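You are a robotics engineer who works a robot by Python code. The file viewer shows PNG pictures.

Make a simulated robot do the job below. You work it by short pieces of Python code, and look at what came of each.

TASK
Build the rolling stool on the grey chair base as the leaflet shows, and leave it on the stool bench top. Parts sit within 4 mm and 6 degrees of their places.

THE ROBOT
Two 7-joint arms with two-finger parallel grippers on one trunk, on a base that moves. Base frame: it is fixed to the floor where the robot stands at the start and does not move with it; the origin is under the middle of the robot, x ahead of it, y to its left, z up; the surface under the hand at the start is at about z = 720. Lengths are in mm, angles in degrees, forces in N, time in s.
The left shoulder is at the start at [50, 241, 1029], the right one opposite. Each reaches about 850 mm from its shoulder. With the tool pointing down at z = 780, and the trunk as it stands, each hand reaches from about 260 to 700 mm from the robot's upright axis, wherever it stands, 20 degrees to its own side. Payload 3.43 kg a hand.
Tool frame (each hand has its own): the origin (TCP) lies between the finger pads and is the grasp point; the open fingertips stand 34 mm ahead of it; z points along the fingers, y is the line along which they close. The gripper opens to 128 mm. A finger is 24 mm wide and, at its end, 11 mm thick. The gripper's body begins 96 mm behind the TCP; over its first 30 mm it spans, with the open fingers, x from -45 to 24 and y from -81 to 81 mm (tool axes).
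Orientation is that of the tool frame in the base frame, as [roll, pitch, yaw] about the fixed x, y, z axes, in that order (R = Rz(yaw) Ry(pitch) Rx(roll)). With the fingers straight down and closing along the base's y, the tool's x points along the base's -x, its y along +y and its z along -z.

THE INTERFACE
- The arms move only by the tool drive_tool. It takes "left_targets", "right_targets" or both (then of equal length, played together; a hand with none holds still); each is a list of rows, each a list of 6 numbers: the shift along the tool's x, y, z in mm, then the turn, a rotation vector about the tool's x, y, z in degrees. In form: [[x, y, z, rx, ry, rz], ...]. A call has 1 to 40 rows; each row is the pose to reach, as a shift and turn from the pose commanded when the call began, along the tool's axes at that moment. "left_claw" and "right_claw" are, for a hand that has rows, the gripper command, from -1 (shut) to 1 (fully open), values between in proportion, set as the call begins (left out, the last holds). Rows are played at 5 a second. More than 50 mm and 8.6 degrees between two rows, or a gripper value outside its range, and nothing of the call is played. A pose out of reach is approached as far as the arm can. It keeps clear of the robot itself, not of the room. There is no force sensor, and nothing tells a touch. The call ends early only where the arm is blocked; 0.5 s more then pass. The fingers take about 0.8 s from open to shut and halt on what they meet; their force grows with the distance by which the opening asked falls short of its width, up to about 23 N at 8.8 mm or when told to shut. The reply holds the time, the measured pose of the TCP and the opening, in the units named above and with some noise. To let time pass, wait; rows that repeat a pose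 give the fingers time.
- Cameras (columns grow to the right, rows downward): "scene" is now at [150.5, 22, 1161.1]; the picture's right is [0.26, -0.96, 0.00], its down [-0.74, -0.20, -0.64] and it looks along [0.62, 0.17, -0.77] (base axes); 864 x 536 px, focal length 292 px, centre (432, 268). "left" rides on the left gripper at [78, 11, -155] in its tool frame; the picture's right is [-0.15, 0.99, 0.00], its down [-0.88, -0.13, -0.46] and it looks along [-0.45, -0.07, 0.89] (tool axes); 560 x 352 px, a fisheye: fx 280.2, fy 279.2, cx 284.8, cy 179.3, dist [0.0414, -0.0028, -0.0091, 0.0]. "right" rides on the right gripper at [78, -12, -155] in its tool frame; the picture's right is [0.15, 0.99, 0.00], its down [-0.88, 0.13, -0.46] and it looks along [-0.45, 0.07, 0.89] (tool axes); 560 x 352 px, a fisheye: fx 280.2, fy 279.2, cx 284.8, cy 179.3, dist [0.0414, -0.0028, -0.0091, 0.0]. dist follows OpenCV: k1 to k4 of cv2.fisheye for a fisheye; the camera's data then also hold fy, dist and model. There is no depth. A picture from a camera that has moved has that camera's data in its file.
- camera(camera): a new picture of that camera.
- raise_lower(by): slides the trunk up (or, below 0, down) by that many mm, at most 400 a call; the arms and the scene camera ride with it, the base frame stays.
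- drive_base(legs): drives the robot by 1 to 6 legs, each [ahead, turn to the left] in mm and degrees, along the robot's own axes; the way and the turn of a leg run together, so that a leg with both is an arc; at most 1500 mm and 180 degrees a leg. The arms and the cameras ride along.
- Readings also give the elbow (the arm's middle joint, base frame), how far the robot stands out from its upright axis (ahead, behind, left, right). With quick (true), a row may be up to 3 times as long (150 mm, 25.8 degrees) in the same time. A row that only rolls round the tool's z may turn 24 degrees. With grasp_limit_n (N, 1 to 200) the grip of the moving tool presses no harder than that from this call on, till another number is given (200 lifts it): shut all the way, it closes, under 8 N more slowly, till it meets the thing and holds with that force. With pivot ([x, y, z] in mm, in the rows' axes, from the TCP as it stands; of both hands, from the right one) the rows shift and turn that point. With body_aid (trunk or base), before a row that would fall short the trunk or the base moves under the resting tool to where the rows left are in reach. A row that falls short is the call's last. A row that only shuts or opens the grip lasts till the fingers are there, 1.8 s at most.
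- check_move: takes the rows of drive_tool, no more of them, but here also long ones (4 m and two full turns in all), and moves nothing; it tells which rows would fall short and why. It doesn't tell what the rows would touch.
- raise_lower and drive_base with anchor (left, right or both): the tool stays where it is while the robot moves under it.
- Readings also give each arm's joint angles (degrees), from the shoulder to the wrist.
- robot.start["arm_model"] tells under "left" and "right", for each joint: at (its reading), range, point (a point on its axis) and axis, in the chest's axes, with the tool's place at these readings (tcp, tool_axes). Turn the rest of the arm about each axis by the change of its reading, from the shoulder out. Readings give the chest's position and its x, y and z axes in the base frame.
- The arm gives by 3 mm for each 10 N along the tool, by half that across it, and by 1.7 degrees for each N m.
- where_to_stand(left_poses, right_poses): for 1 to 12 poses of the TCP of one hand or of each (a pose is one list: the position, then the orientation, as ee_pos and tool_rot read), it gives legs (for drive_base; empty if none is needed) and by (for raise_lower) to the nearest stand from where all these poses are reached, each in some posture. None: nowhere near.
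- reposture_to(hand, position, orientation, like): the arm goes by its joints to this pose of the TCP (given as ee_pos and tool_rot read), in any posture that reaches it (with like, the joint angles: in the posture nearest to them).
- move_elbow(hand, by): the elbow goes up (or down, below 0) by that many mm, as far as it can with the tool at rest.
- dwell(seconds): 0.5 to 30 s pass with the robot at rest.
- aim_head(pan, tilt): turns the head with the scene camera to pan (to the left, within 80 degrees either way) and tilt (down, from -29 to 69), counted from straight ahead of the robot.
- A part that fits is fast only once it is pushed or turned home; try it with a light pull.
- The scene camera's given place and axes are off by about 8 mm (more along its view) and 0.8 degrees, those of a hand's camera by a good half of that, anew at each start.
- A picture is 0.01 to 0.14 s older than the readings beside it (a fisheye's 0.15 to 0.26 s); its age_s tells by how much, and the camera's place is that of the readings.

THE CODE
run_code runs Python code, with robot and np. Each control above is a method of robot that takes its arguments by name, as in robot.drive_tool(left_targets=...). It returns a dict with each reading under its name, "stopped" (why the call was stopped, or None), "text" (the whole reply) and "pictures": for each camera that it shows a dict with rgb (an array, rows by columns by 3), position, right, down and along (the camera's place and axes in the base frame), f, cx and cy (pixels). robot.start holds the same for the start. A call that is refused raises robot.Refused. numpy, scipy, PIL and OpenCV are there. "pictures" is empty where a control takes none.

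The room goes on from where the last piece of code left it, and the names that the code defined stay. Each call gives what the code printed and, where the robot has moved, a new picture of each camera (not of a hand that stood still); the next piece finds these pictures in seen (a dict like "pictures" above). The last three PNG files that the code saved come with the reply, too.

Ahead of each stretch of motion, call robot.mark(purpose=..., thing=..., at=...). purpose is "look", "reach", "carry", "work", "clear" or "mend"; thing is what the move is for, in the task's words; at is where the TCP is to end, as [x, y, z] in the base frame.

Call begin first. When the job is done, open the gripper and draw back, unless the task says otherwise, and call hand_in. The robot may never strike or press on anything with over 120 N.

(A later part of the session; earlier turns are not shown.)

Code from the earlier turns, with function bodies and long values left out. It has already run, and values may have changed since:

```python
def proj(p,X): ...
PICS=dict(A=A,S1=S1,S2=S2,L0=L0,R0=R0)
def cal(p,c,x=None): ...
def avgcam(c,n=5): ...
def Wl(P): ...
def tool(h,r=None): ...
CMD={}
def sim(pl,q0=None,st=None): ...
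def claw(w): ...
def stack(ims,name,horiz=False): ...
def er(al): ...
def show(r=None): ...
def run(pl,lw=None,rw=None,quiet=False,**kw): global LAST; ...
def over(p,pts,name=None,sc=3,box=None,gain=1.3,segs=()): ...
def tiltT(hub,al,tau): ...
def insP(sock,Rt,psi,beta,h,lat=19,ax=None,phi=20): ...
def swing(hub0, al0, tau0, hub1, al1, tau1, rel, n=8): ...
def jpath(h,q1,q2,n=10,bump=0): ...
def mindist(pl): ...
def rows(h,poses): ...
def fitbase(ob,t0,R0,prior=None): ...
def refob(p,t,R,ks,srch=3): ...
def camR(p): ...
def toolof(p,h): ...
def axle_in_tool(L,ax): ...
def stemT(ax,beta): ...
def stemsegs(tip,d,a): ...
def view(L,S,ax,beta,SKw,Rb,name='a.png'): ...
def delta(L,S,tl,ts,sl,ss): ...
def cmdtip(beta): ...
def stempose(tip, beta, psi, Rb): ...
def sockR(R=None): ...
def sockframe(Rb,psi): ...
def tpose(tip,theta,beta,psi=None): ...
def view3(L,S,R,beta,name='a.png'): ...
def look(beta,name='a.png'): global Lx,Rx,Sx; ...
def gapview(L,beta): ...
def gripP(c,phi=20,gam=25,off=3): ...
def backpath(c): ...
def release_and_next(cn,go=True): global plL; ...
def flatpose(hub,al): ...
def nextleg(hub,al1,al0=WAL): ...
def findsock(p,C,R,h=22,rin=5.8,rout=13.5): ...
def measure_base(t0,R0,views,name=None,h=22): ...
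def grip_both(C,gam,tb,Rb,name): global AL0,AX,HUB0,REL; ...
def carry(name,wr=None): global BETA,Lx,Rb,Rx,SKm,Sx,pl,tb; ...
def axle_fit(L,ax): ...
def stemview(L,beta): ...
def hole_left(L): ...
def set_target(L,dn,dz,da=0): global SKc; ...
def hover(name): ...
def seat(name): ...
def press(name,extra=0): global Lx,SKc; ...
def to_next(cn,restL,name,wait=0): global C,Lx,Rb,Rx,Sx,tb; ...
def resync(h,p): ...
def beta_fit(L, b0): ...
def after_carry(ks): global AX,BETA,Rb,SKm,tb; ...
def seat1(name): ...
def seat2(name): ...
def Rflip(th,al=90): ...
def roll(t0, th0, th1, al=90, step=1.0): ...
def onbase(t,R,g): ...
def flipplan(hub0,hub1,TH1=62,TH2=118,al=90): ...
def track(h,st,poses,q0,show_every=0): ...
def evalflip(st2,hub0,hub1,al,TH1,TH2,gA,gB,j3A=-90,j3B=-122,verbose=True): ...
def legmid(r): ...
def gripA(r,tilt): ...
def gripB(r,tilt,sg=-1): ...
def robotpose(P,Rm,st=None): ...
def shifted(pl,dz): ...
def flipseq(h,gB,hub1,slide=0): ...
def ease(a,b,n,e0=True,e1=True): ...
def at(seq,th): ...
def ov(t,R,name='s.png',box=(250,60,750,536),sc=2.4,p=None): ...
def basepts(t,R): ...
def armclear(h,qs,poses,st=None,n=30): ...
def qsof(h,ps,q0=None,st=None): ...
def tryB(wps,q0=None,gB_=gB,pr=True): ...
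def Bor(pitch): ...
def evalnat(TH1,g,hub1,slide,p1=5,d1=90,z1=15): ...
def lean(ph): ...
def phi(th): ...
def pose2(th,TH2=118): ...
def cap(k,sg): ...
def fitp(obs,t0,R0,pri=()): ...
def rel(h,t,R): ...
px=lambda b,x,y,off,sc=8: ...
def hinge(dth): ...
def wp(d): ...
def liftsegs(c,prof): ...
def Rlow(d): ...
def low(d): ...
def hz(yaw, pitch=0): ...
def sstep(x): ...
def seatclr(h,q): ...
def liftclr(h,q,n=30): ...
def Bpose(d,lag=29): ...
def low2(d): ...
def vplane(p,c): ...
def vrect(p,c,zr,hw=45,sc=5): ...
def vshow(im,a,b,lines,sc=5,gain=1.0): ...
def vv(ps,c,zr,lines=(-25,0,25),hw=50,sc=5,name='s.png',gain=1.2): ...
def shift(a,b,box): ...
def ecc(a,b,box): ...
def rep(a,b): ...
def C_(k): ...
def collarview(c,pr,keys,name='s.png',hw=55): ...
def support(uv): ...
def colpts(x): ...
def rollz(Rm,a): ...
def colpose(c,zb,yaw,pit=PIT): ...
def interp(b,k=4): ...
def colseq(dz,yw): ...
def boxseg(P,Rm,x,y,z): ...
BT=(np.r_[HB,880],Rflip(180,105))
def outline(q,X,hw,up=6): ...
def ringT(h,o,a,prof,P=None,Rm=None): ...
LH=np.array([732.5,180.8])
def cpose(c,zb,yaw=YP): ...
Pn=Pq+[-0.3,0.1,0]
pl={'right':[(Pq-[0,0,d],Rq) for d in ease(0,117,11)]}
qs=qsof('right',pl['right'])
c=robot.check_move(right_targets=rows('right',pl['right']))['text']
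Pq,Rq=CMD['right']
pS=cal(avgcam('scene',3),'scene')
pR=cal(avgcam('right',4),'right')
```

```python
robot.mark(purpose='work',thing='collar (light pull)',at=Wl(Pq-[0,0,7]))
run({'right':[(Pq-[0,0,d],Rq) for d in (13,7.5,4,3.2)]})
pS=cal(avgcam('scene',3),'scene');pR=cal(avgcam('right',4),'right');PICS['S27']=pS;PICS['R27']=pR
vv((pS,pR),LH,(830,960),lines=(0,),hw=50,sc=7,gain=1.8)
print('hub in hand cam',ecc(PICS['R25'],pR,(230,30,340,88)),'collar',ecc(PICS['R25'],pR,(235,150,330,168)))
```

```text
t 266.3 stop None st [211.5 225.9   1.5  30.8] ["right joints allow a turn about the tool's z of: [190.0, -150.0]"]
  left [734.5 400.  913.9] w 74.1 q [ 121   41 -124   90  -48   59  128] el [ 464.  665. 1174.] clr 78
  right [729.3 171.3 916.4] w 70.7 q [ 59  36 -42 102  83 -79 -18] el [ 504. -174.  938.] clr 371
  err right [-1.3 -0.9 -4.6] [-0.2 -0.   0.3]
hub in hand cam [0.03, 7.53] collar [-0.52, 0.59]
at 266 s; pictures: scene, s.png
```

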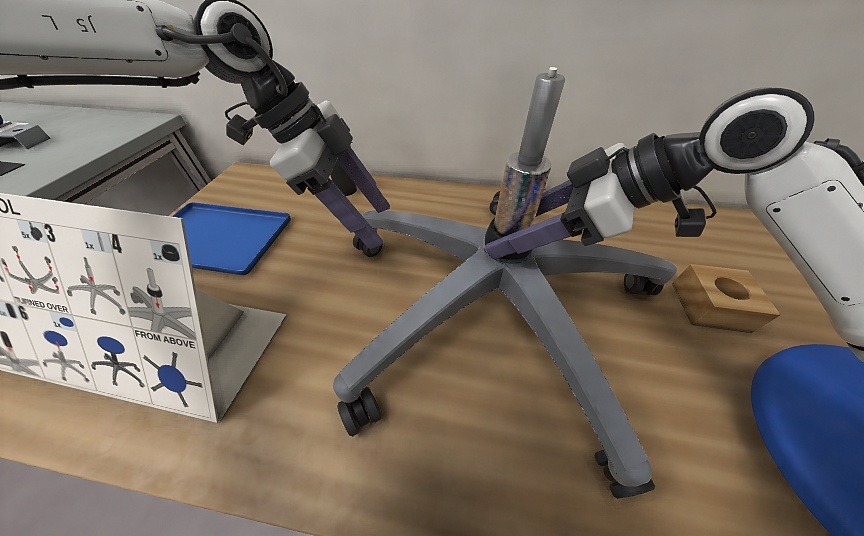

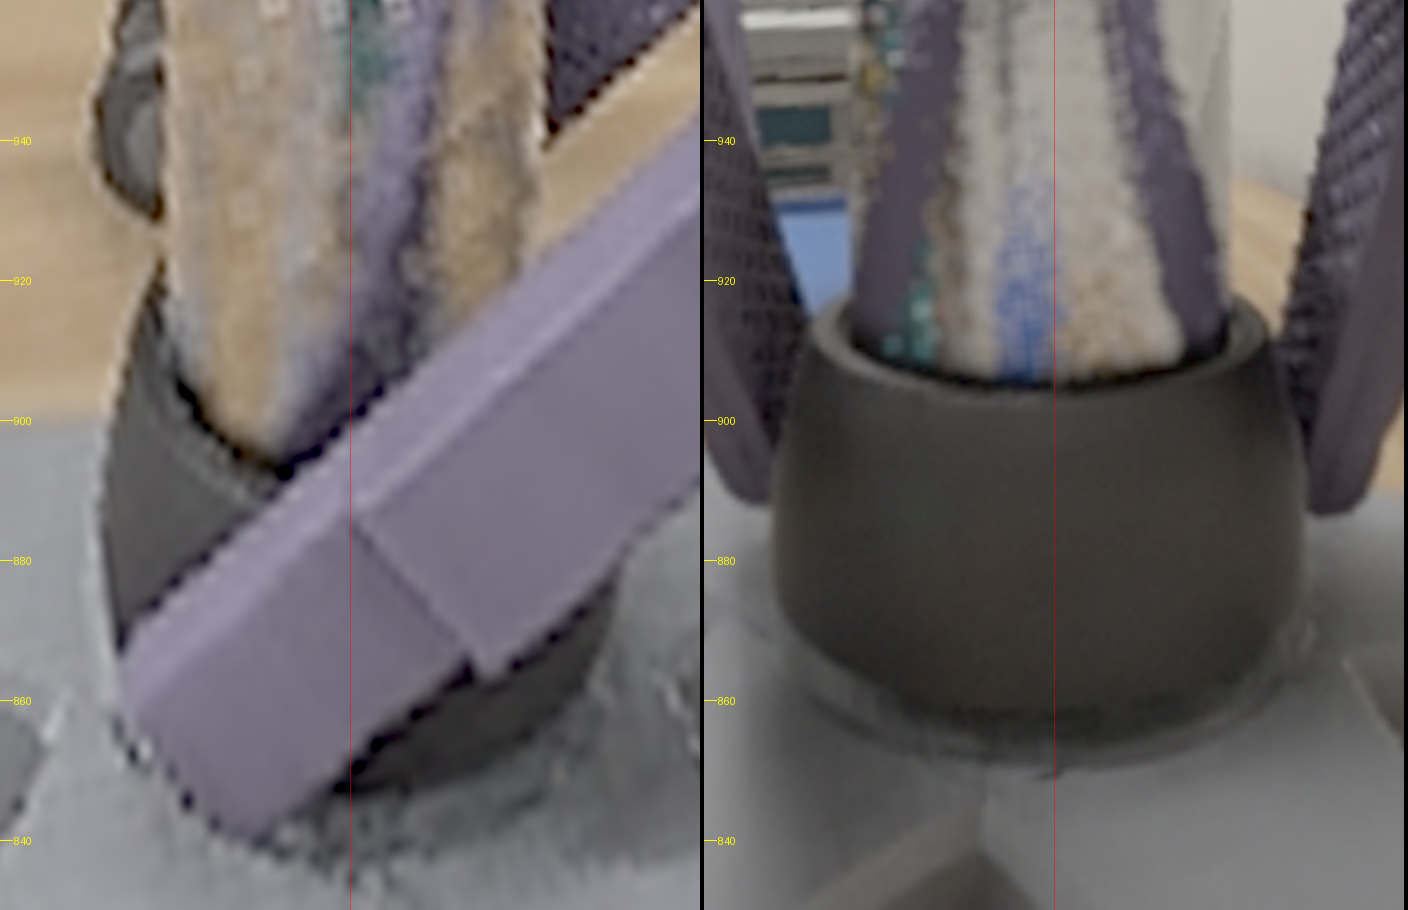

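```python
stack([over(PICS[k],[],None,7,(245,70,325,125),gain=2.4) for k in ('R25','R26','R27')],'s.png',True)
for b in [(230,30,340,88),(255,60,330,92),(40,25,110,95),(445,85,500,165)]: print(b,[ecc(PICS['R25'],PICS[k],b) for k in ('R26','R27')])
q=PICS['R25']
for X in [np.r_[LH-38*er(72),879],np.r_[LH-55*er(72),872]]: print(proj(q,X),proj(q,X+[0,0,1])-proj(q,X))
print('scene: hand',[ecc(PICS['S25'],PICS[k],(565,150,640,240)) for k in ('S26','S27')],'collar',[ecc(PICS['S25'],PICS[k],(484,222,502,250)) for k in ('S26','S27')],'pin',[ecc(PICS['S25'],PICS[k],(535,62,570,90)) for k in ('S26','S27')],'legs',[ecc(PICS['S25'],PICS[k],(470,265,530,300)) for k in ('S26','S27')])
print(proj(PICS['S25'],np.r_[LH,901])-proj(PICS['S25'],np.r_[LH,900]))
```

```text
(230, 30, 340, 88) [[-0.15, 9.08], [0.03, 7.53]]
(255, 60, 330, 92) [[-0.72, 9.15], [-0.43, 7.3]]
(40, 25, 110, 95) [[-2.59, 2.42], [-2.2, 3.96]]
(445, 85, 500, 165) [[1.72, 2.47], [0.41, 3.41]]
Traceback (most recent call last):
  File "code162", line 4, in <module>
    for X in [np.r_[LH-38*er(72),879],np.r_[LH-55*er(72),872]]: print(proj(q,X),proj(q,X+[0,0,1])-proj(q,X))
                    ~~^~~~~~~~~~
ValueError: operands could not be broadcast together with shapes (2,) (3,)
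at 266 s; pictures: s.png
```

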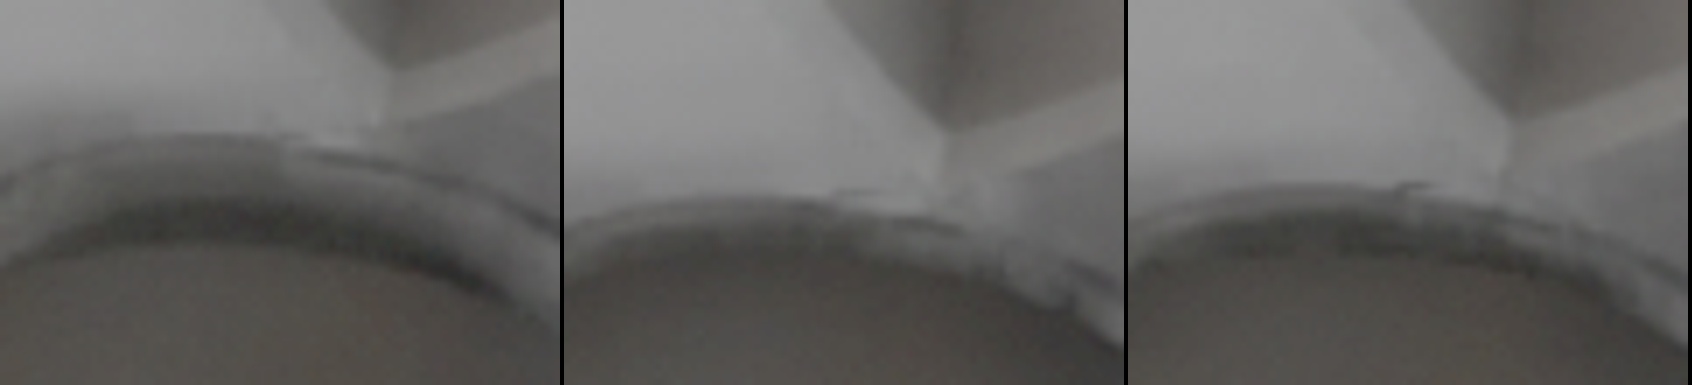

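```python
q=PICS['R25']
for X in [np.r_[LH-38*er(72)[:2],879],np.r_[LH-55*er(72)[:2],872]]: print(proj(q,X),proj(q,X+[0,0,1])-proj(q,X))
for n,b in dict(hand=(565,150,640,240),finger=(490,225,560,258),pin=(535,62,570,90),legs=(470,265,530,300),leaf=(20,220,190,380),block=(675,265,780,335)).items(): print(n,[ecc(PICS['S25'],PICS[k],b) for k in ('S26','S27')])
print(proj(PICS['S25'],np.r_[LH,901])-proj(PICS['S25'],np.r_[LH,900]))
for n,b in dict(rim=(232,158,330,192),fl=(180,125,235,200),fr=(335,145,380,215)).items(): print(n,[ecc(PICS['R25'],PICS[k],b) for k in ('R26','R27')])
stack([over(PICS[k],[],None,5,(220,85,345,200),gain=2.6) for k in ('R25','R26','R27')],'s.png',True)
```

```text
[286.2  96.3] [-0.2  1.4]
[291.1  68.5] [-0.2  1.3]
hand [[-2.24, 7.77], [-2.03, 3.18]]
finger [[-0.43, 3.49], [-0.33, 2.02]]
pin [[-0.53, 0.85], [0.15, -0.04]]
legs [[-0.41, 0.47], [-0.13, 0.13]]
leaf [[1.08, -0.28], [-0.09, -0.04]]
block [[-0.75, -0.05], [0.02, -0.05]]
[ 0.1 -0.5]
rim [[-0.41, 0.48], [-0.13, 0.52]]
fl [[-0.14, -0.14], [-0.41, 0.57]]
fr [[0.59, 0.77], [0.59, 1.11]]
at 266 s; pictures: s.png
```

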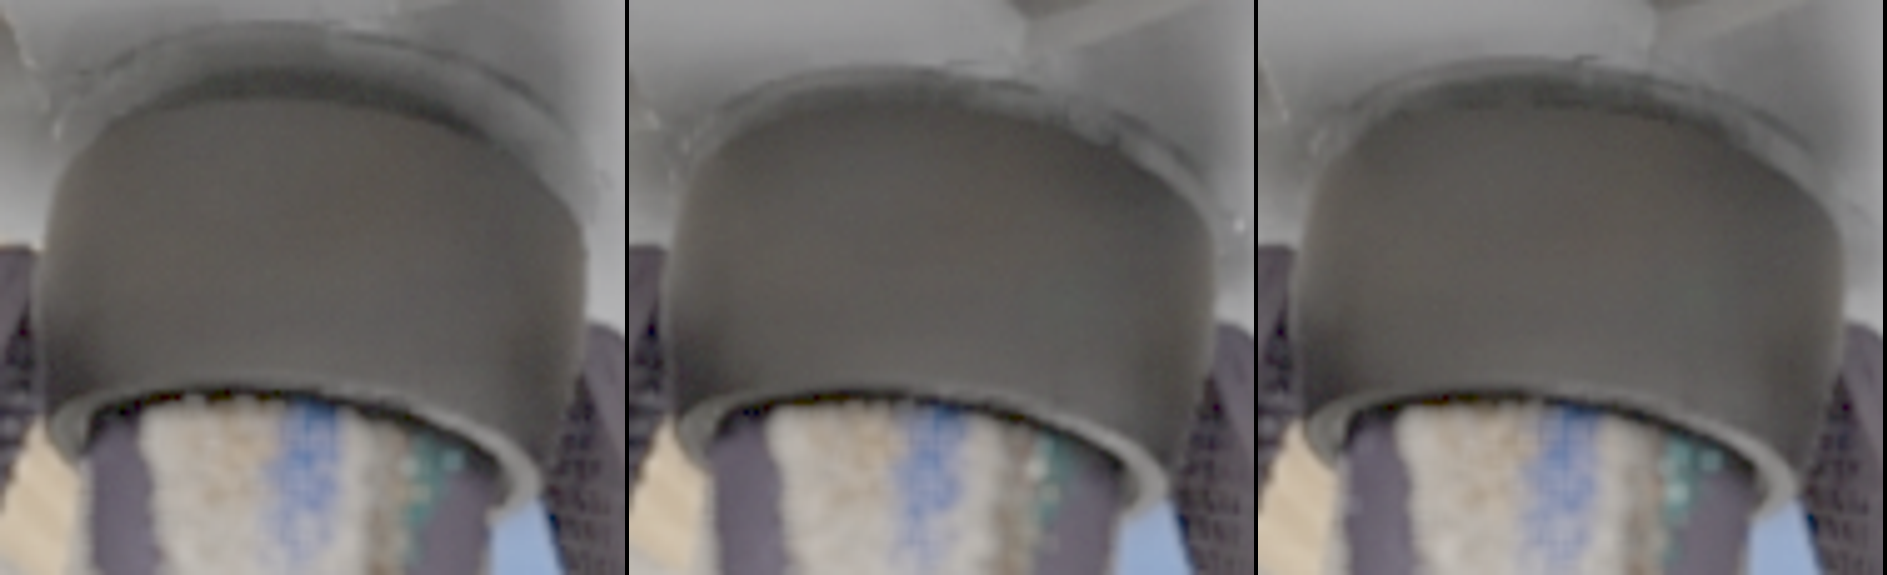

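```python
run({'right':[(Pq-[0,0,d],Rq) for d in (2.0,1.5)]})
pS=cal(avgcam('scene',4),'scene');pR=cal(avgcam('right',4),'right');PICS['S28']=pS;PICS['R28']=pR
for n,b in dict(hub=(230,30,340,88),rim=(232,158,330,192),c1=(40,25,110,95),c2=(445,85,500,165)).items(): print(n,[ecc(PICS['R25'],PICS[k],b) for k in ('R26','R27','R28')])
for n,b in dict(hand=(565,150,640,240),finger=(490,225,560,258),pin=(535,62,570,90),legs=(470,265,530,300)).items(): print(n,[ecc(PICS['S25'],PICS[k],b) for k in ('S26','S27','S28')])
stack([over(PICS[k],[],None,5,(220,85,345,200),gain=2.6) for k in ('R26','R27','R28')],'s.png',True)
```

```text
t 267.0 stop None st [211.5 225.9   1.5  30.9] ["right joints allow a turn about the tool's z of: [190.0, -150.0]"]
  left [734.4 399.9 913.8] w 74.1 q [ 121   41 -124   90  -48   59  128] el [ 464.  665. 1174.] clr 78
  right [728.9 171.9 919. ] w 70.7 q [ 59  36 -42 102  83 -80 -18] el [ 503. -177.  936.] clr 371
  err right [-1.6 -0.4 -3.7] [-0.1 -0.   0.3]
hub [[-0.15, 9.08], [0.03, 7.53], [0.17, 3.7]]
rim [[-0.41, 0.48], [-0.13, 0.52], [0.06, 0.6]]
c1 [[-2.59, 2.42], [-2.2, 3.96], [-1.09, 1.8]]
c2 [[1.72, 2.47], [0.41, 3.41], [0.2, 1.74]]
hand [[-2.24, 7.77], [-2.03, 3.18], [-1.01, 1.58]]
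finger [[-0.43, 3.49], [-0.33, 2.02], [-0.16, 0.97]]
pin [[-0.53, 0.85], [0.15, -0.04], [-0.07, -0.02]]
legs [[-0.41, 0.47], [-0.13, 0.13], [-0.06, 0.09]]
at 267 s; pictures: scene, s.png
```

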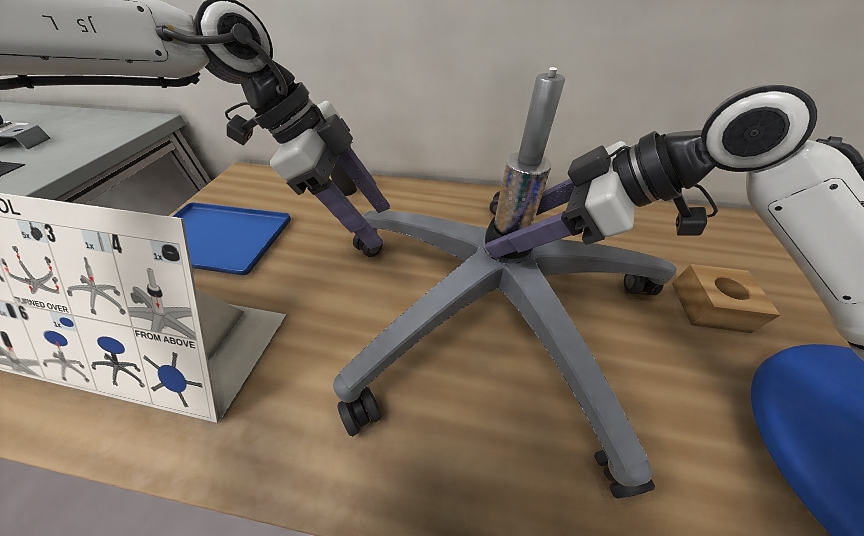

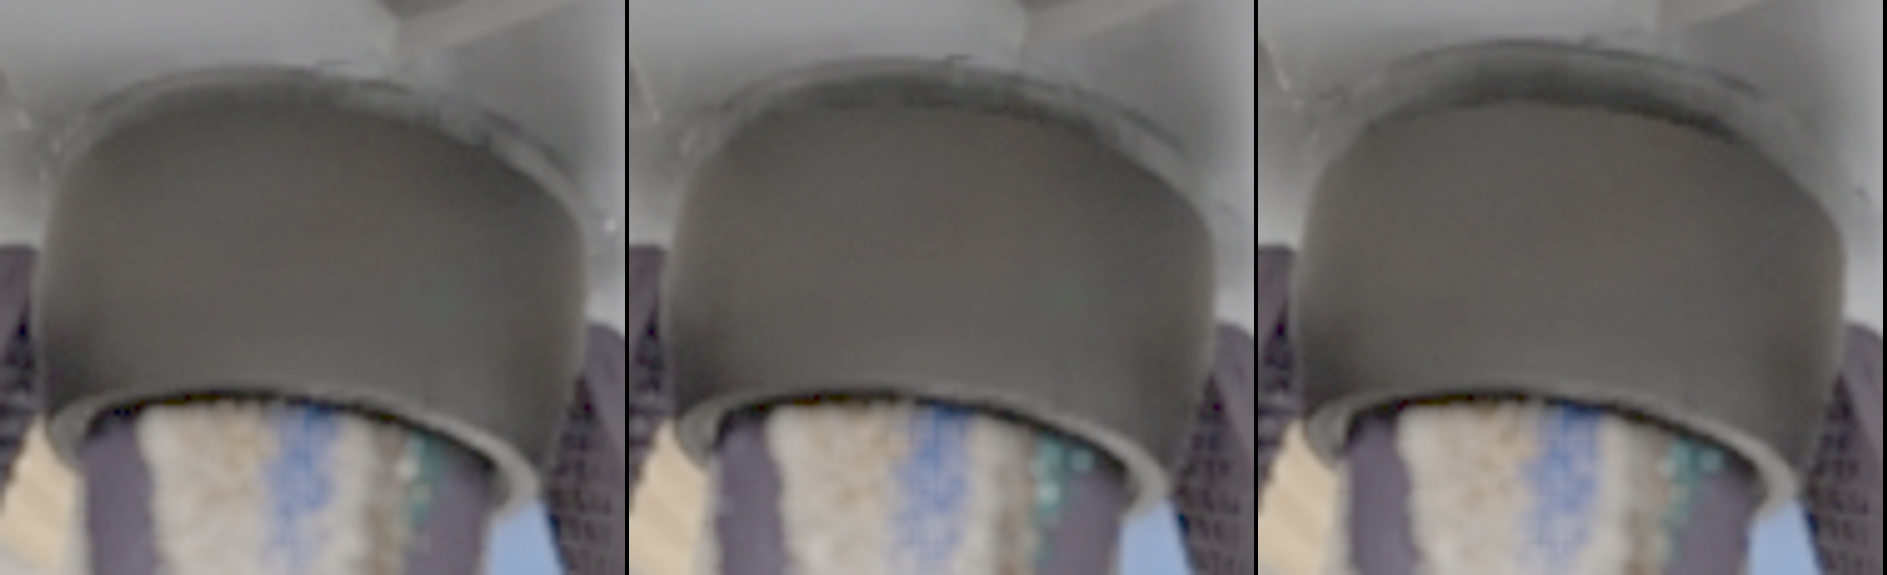

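```python
robot.mark(purpose='mend',thing='collar (lift it clear)',at=Wl(Pq+[0,0,134]))
run({'right':[(Pq+[0,0,d],Rq) for d in ease(-1.5,134,9)]})
pS=cal(avgcam('scene',4),'scene');pR=cal(avgcam('right',4),'right')
vv((pS,pR),LH,(965,1095),lines=(-36,-26.4,0,26.4,36),hw=50,sc=7,gain=1.8)
```

```text
t 269.0 stop None st [211.5 225.9   1.5  30.9] ["right joints allow a turn about the tool's z of: [180.0, -160.0]"]
  left [734.4 399.9 913.7] w 74.1 q [ 121   41 -124   90  -48   59  128] el [ 464.  665. 1174.] clr 78
  right [ 728.8  173.5 1055.2] w 70.7 q [ 78  30 -39  94  90 -92 -11] el [ 543. -150. 1014.] clr 377
  err right [-1.8  1.2 -3. ] [-0.1 -0.1  0.2]
at 269 s; pictures: scene, right, s.png
```

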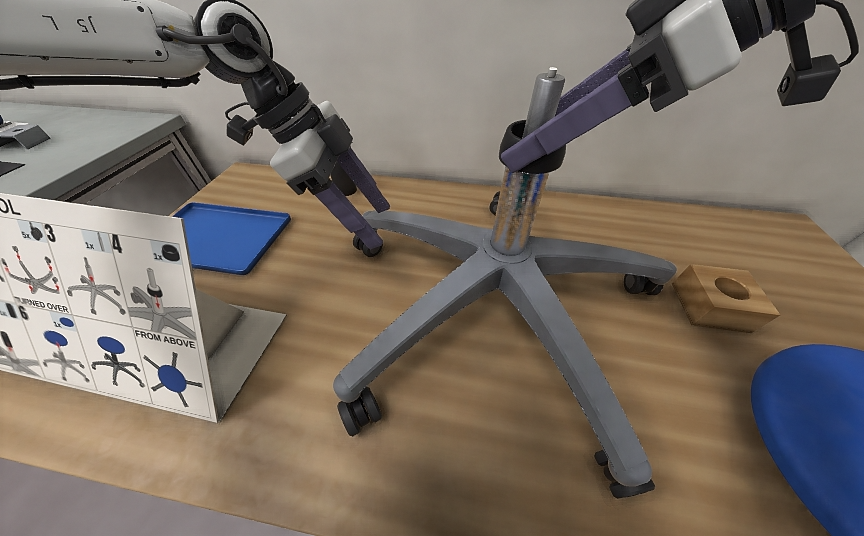

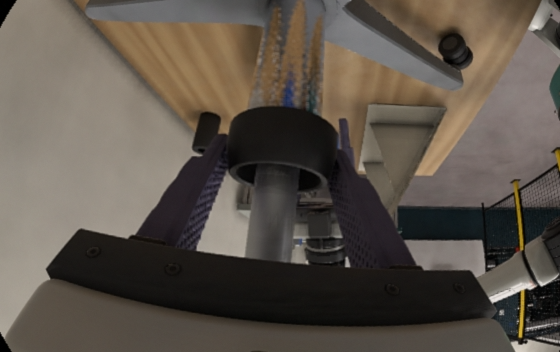

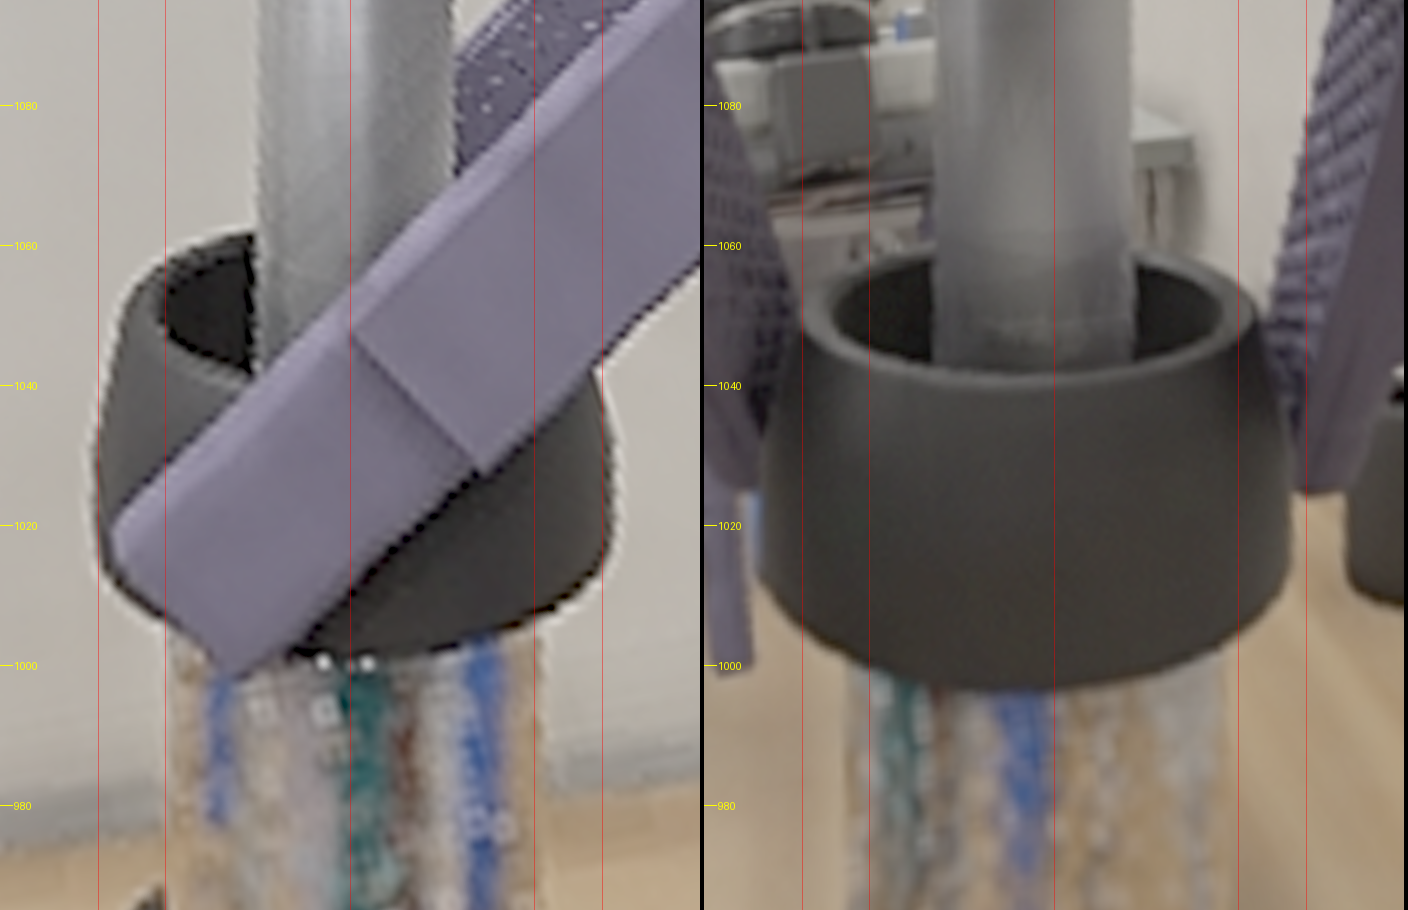

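```python
Pq=Pq+[0.55,-0.35,0]
robot.mark(purpose='carry',thing='collar',at=Wl(Pq-[0,0,10]))
run({'right':[(Pq+[0,0,d],Rq) for d in (133,131,128,125,122,119)]})
pS=cal(avgcam('scene',2),'scene');pR=cal(avgcam('right',2),'right')
vv((pS,pR),LH,(945,1075),lines=(-36,-26.4,0,26.4,36),hw=50,sc=5,gain=1.8)
```

```text
t 270.5 stop None st [211.5 225.9   1.5  30.9] ["right joints allow a turn about the tool's z of: [180.0, -160.0]"]
  left [734.5 399.9 913.6] w 74.1 q [ 121   41 -124   90  -48   59  128] el [ 464.  665. 1174.] clr 78
  right [ 730.   173.1 1040.1] w 70.7 q [ 76  31 -39  96  89 -91 -12] el [ 539. -154. 1007.] clr 375
  err right [-1.1  1.2 -3.1] [-0.1 -0.   0.3]
at 271 s; pictures: scene, right, s.png
```

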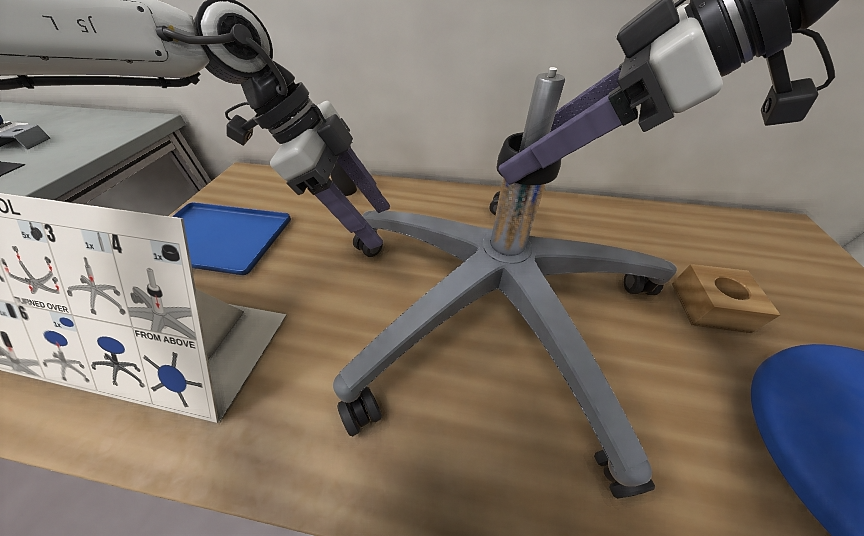

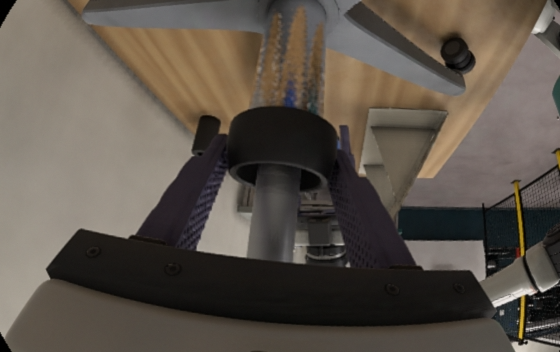

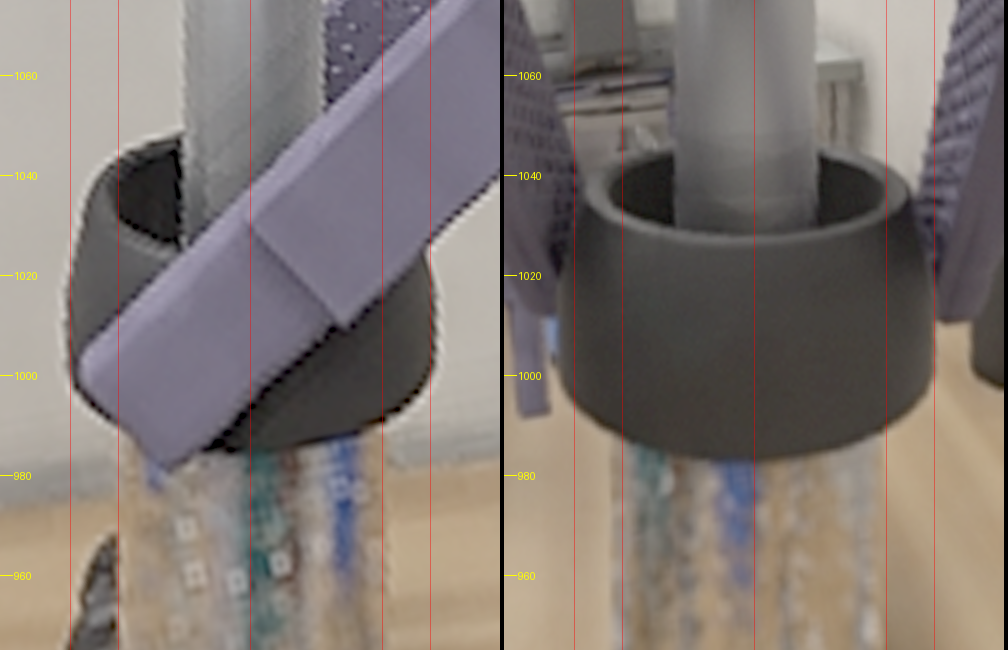

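```python
robot.mark(purpose='work',thing='collar (press it home)',at=Wl(Pq-[0,0,10]))
run({'right':[(Pq+[0,0,d],Rq) for d in (114,103,87,68,48,30,15,4,-4,-10,-15,-19,-21.5,-22.5)]})
pS=cal(avgcam('scene',4),'scene');pR=cal(avgcam('right',4),'right');PICS['S29']=pS;PICS['R29']=pR
def colrep(keys):
    for n,b in dict(hub=(230,30,340,88),rim=(232,158,330,192),c1=(40,25,110,95),c2=(445,85,500,165)).items(): print(n,[ecc(PICS['R26'],PICS['R'+k],b) for k in keys])
    for n,b in dict(finger=(490,225,560,258),pin=(535,62,570,90),legs=(470,265,530,300)).items(): print(n,[ecc(PICS['S26'],PICS['S'+k],b) for k in keys])
    stack([over(PICS['R'+k],[],None,5,(220,85,345,200),gain=2.6) for k in keys[-3:]],'s.png',True)
colrep(['26','29'])
```

```text
t 273.5 stop None st [211.5 225.9   1.5  31.2] ["right joints allow a turn about the tool's z of: [210.0, -150.0]"]
  left [732.1 399.9 913.9] w 74.1 q [ 121   41 -124   90  -48   59  128] el [ 464.  665. 1174.] clr 78
  right [728.5 170.7 914.5] w 70.7 q [ 57  36 -41 102  83 -78 -19] el [ 499. -179.  932.] clr 372
  err right [-2.6 -1.2 12.8] [ 1.2 -0.6  0.3]
hub [[0.0, 0.0], [1.53, 1.36]]
rim [[0.0, 0.0], [1.06, 0.9]]
c1 [[0.0, 0.0], [-0.04, -0.87]]
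c2 [[0.0, 0.0], [0.15, -0.2]]
finger [[0.0, 0.0], [0.14, 0.12]]
pin [[0.0, 0.0], [-0.35, 0.28]]
legs [[0.0, 0.0], [-0.06, -0.17]]
at 274 s; pictures: scene, right, s.png
```

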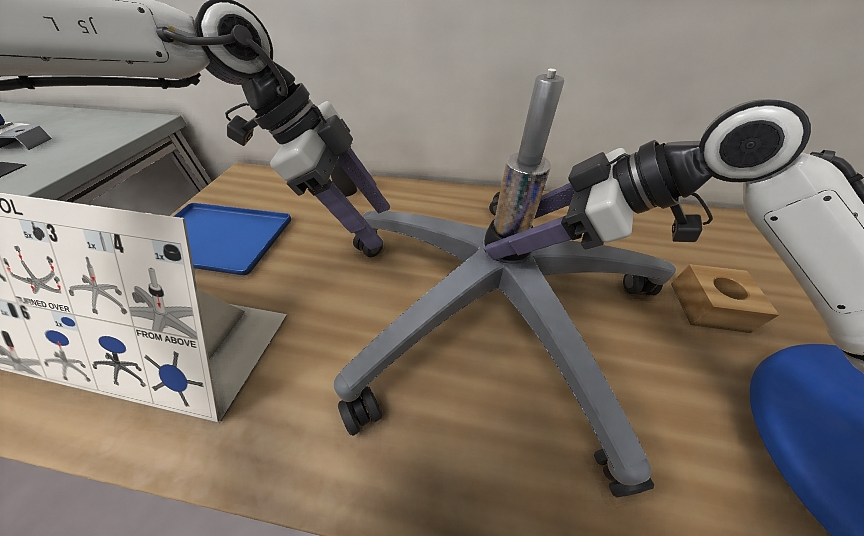

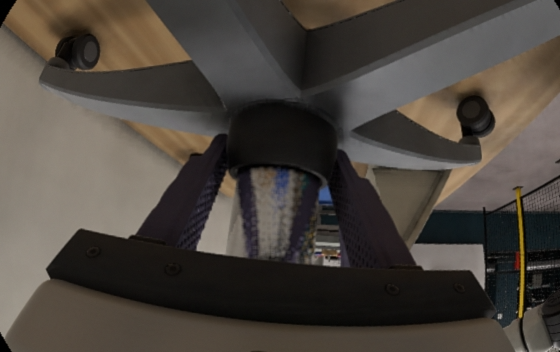

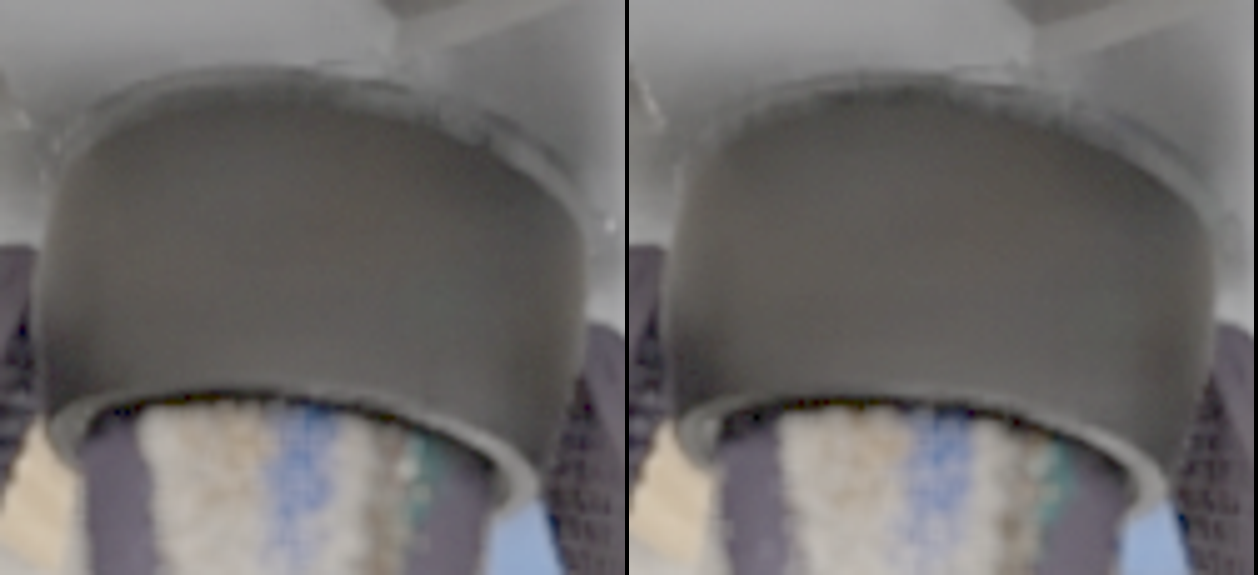

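```python
robot.mark(purpose='work',thing='collar (light pull)',at=Wl(Pq-[0,0,6]))
run({'right':[(Pq-[0,0,d],Rq) for d in (17,10,5,2.6,2.2)]})
pS=cal(avgcam('scene',4),'scene');pR=cal(avgcam('right',4),'right');PICS['S30']=pS;PICS['R30']=pR
colrep(['27','28','29','30'])
```

```text
t 274.7 stop None st [211.5 225.9   1.5  30.6] ["right joints allow a turn about the tool's z of: [190.0, -150.0]"]
  left [733.1 399.3 913.1] w 74.1 q [ 121   41 -124   90  -48   59  128] el [ 464.  665. 1174.] clr 78
  right [729.6 171.1 917.6] w 70.7 q [ 59  35 -41 102  82 -80 -18] el [ 504. -176.  936.] clr 371
  err right [-1.5 -0.8 -4.4] [-0.2 -0.   0.2]
hub [[0.41, -1.25], [0.72, -4.57], [1.53, 1.36], [1.25, -2.36]]
rim [[0.31, 0.09], [0.45, 0.14], [1.06, 0.9], [0.72, 0.3]]
c1 [[0.37, 1.56], [1.48, -0.56], [-0.04, -0.87], [0.98, 0.94]]
c2 [[-1.3, 0.88], [-1.52, -0.82], [0.15, -0.2], [-1.17, 0.3]]
finger [[0.1, -1.53], [0.34, -2.62], [0.14, 0.12], [0.23, -2.26]]
pin [[0.64, -0.89], [0.44, -0.86], [-0.35, 0.28], [0.57, -0.93]]
legs [[0.29, -0.35], [0.35, -0.38], [-0.06, -0.17], [0.36, -0.43]]
at 275 s; pictures: scene, right, s.png
```

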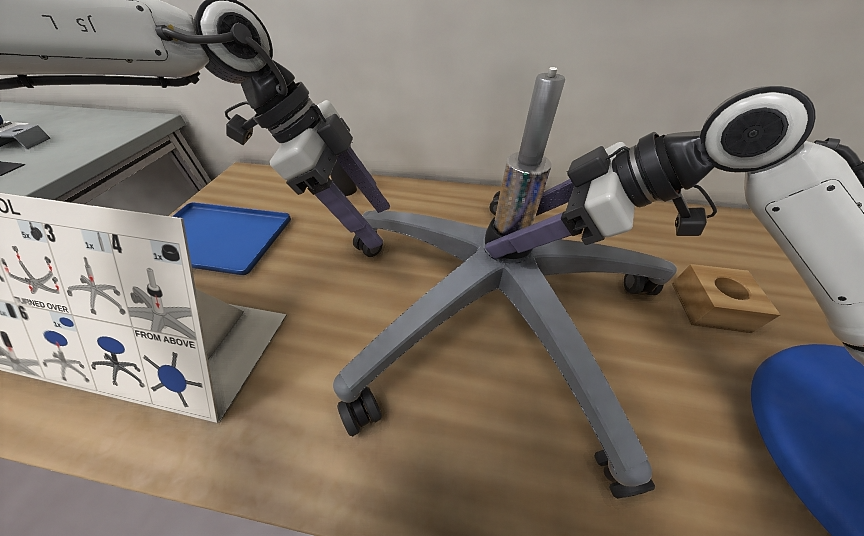

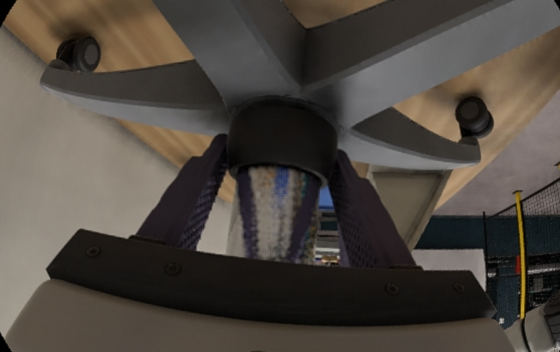

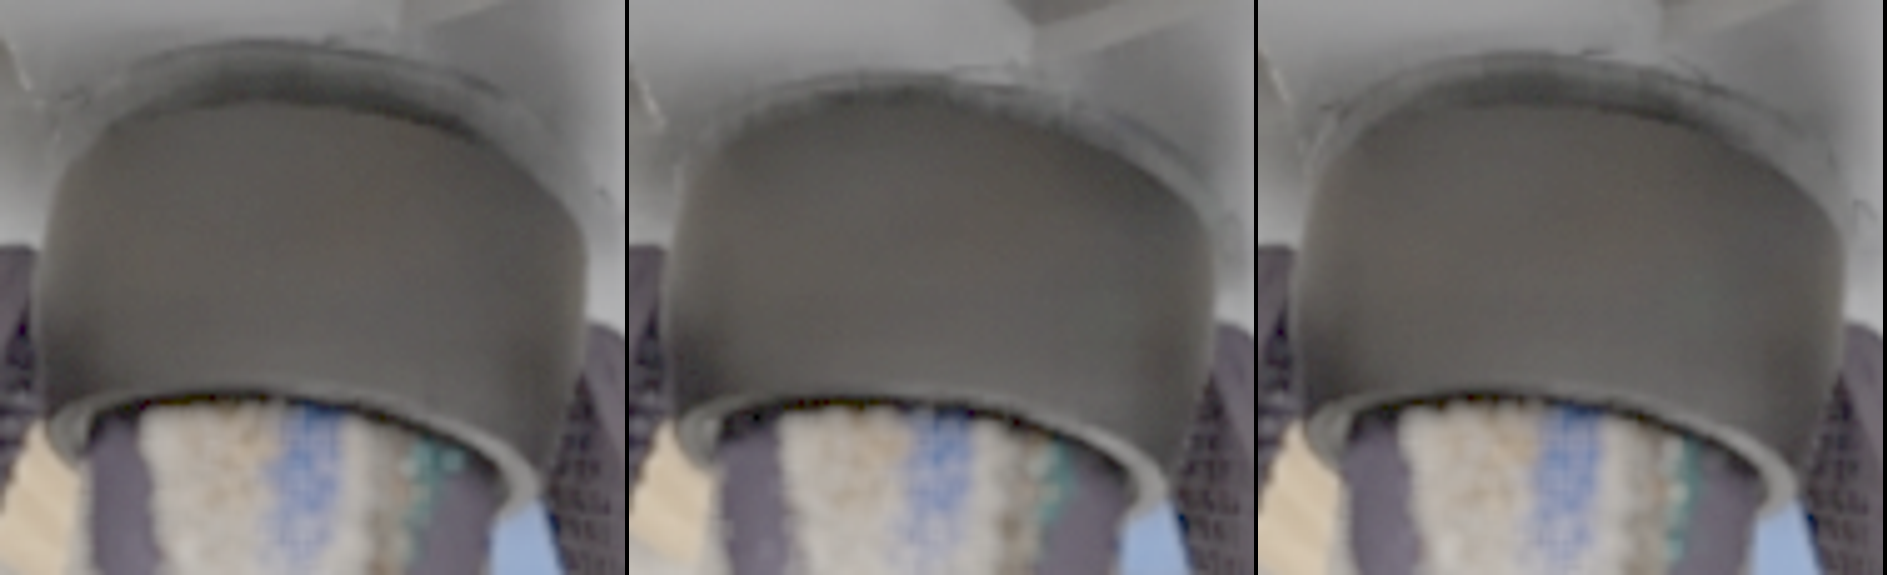

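```python
LAST=robot.dwell(seconds=1.0);show()
PICS['S31']=cal(avgcam('scene',4),'scene');PICS['R31']=cal(avgcam('right',4),'right')
colrep(['28','30','31'])
```

```text
t 275.7 stop None st [211.5 225.9   1.5  30.7] []
  left [733.1 399.2 912.7] w 74.1 q [ 121   41 -124   90  -48   59  128] el [ 464.  665. 1174.] clr 78
  right [729.6 171.1 918. ] w 70.7 q [ 59  35 -41 102  82 -80 -18] el [ 504. -176.  936.] clr 371
hub [[0.72, -4.57], [1.25, -2.36], [1.48, -4.66]]
rim [[0.45, 0.14], [0.72, 0.3], [0.76, 0.32]]
c1 [[1.48, -0.56], [0.98, 0.94], [1.64, -0.68]]
c2 [[-1.52, -0.82], [-1.17, 0.3], [-1.32, -0.93]]
finger [[0.34, -2.62], [0.23, -2.26], [0.31, -2.41]]
pin [[0.44, -0.86], [0.57, -0.93], [0.47, -0.79]]
legs [[0.35, -0.38], [0.36, -0.43], [0.36, -0.39]]
at 276 s; pictures: scene, s.png
```

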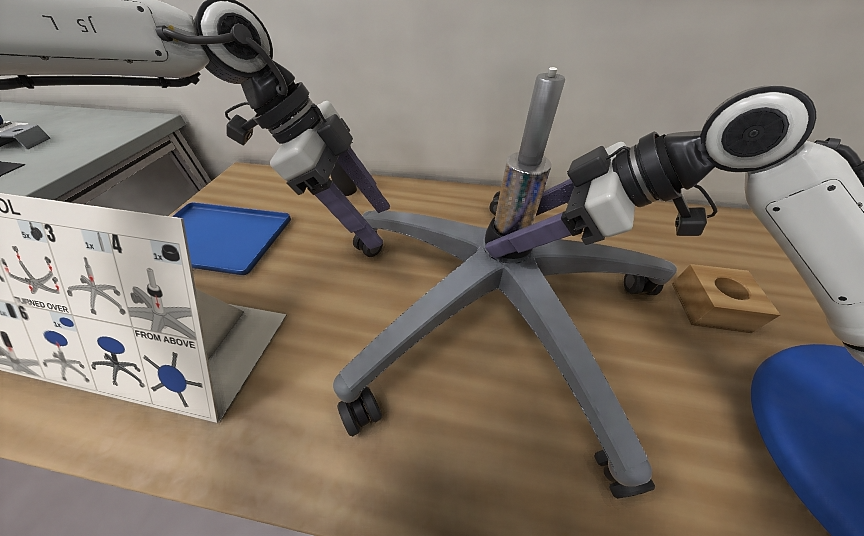

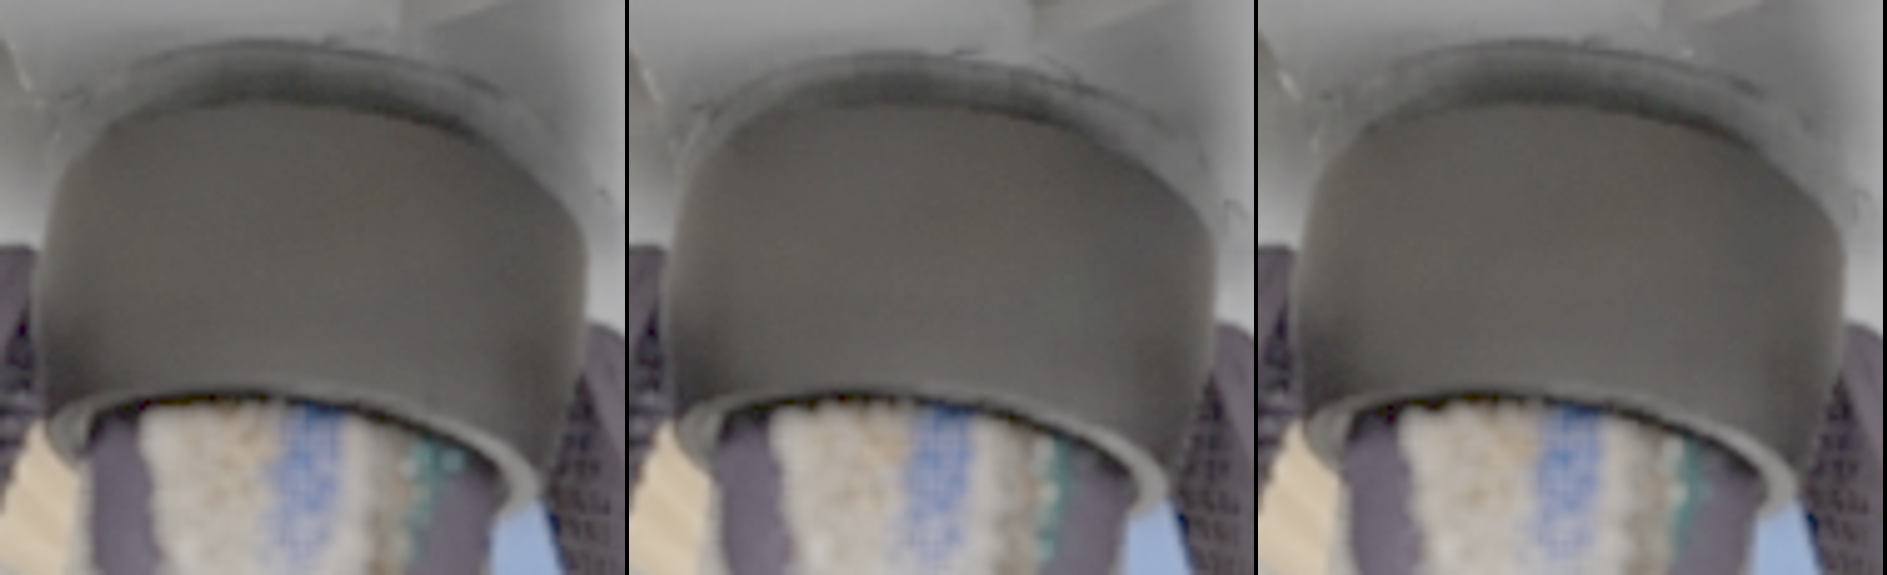

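```python
robot.mark(purpose='mend',thing='collar (lift it clear)',at=Wl(Pq+[0,0,134]))
run({'right':[(Pq+[0,0,d],Rq) for d in list(ease(-2.2,134,8))+[134,132.5,130,127,124,121,119]]})
pS=cal(avgcam('scene',2),'scene');pR=cal(avgcam('right',2),'right')
vv((pS,pR),LH,(945,1075),lines=(-36,-26.4,0,26.4,36),hw=50,sc=5,gain=1.8)
```

```text
t 279.0 stop None st [211.5 225.9   1.5  30.5] ["right joints allow a turn about the tool's z of: [180.0, -160.0]"]
  left [733.1 399.3 912.6] w 74.1 q [ 121   41 -124   90  -48   59  128] el [ 464.  665. 1174.] clr 78
  right [ 729.9  172.4 1039.6] w 70.7 q [ 75  31 -39  96  90 -91 -12] el [ 540. -154. 1005.] clr 375
  err right [-1.2  0.5 -3.6] [-0.1 -0.   0.3]
at 279 s; pictures: scene, right, s.png
```

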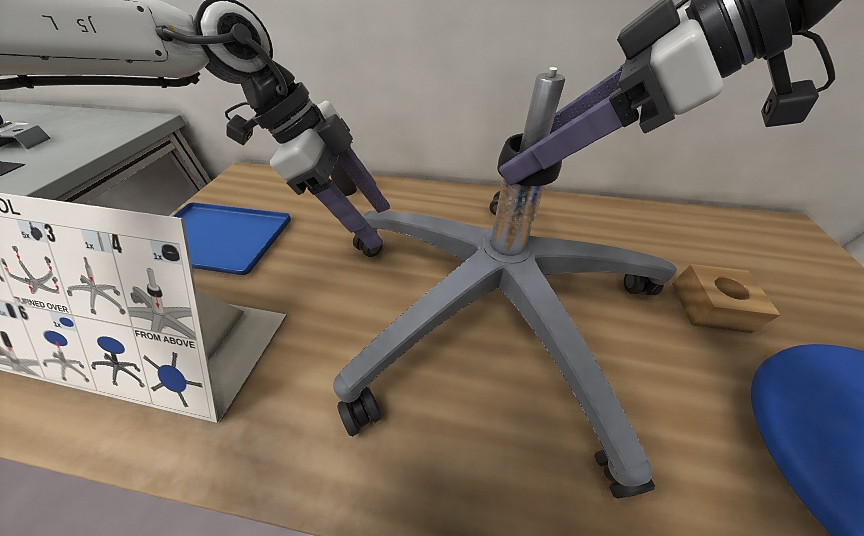

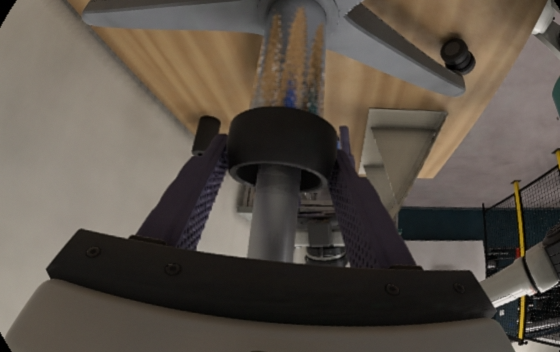

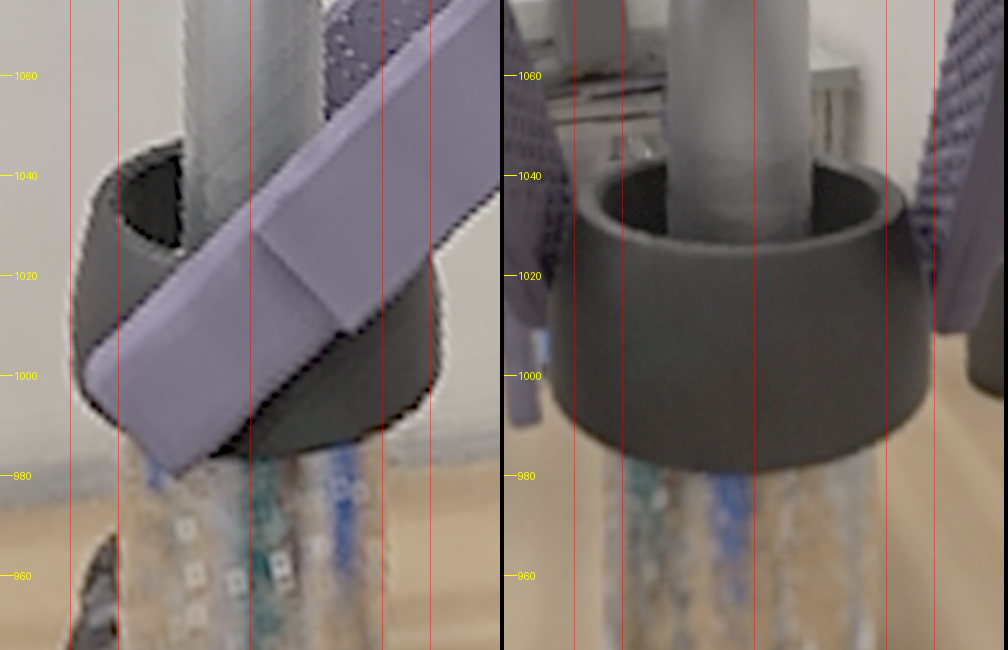

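```python
robot.mark(purpose='work',thing='collar (press it home)',at=Wl(Pq-[0,0,10]))
run({'right':[(Pq+[0,0,d],Rq) for d in (114,103,87,68,48,30,15,4,-4,-10,-15,-19,-21,-21.5)]},quiet=True);print(tool('right')[0]-CMD['right'][0])
robot.mark(purpose='work',thing='collar (light pull)',at=Wl(Pq-[0,0,8]))
run({'right':[(Pq-[0,0,d],Rq) for d in (16,10,6.5,5.1,4.8,4.8,4.8)]})
PICS['S32']=cal(avgcam('scene',4),'scene');PICS['R32']=cal(avgcam('right',4),'right')
colrep(['26','31','32'])
```

```text
[-2.1 -1.8 11.7]
t 283.4 stop None st [211.5 225.9   1.5  30.7] ["right joints allow a turn about the tool's z of: [190.0, -150.0]"]
  left [732.8 400.2 913.7] w 74.1 q [ 121   41 -124   90  -48   59  128] el [ 464.  665. 1174.] clr 78
  right [729.5 172.  916.2] w 70.7 q [ 59  35 -42 102  82 -80 -18] el [ 502. -177.  937.] clr 371
  err right [-1.6  0.1 -3.2] [-0.2 -0.   0.3]
hub [[0.0, 0.0], [1.48, -4.66], [1.18, -1.27]]
rim [[0.0, 0.0], [0.76, 0.32], [0.78, 0.47]]
c1 [[0.0, 0.0], [1.64, -0.68], [0.64, 1.51]]
c2 [[0.0, 0.0], [-1.32, -0.93], [-1.07, 0.79]]
finger [[0.0, 0.0], [0.31, -2.41], [-0.04, -1.15]]
pin [[0.0, 0.0], [0.47, -0.79], [0.72, -1.05]]
legs [[0.0, 0.0], [0.36, -0.39], [0.31, -0.41]]
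at 283 s; pictures: scene, right, s.png
```

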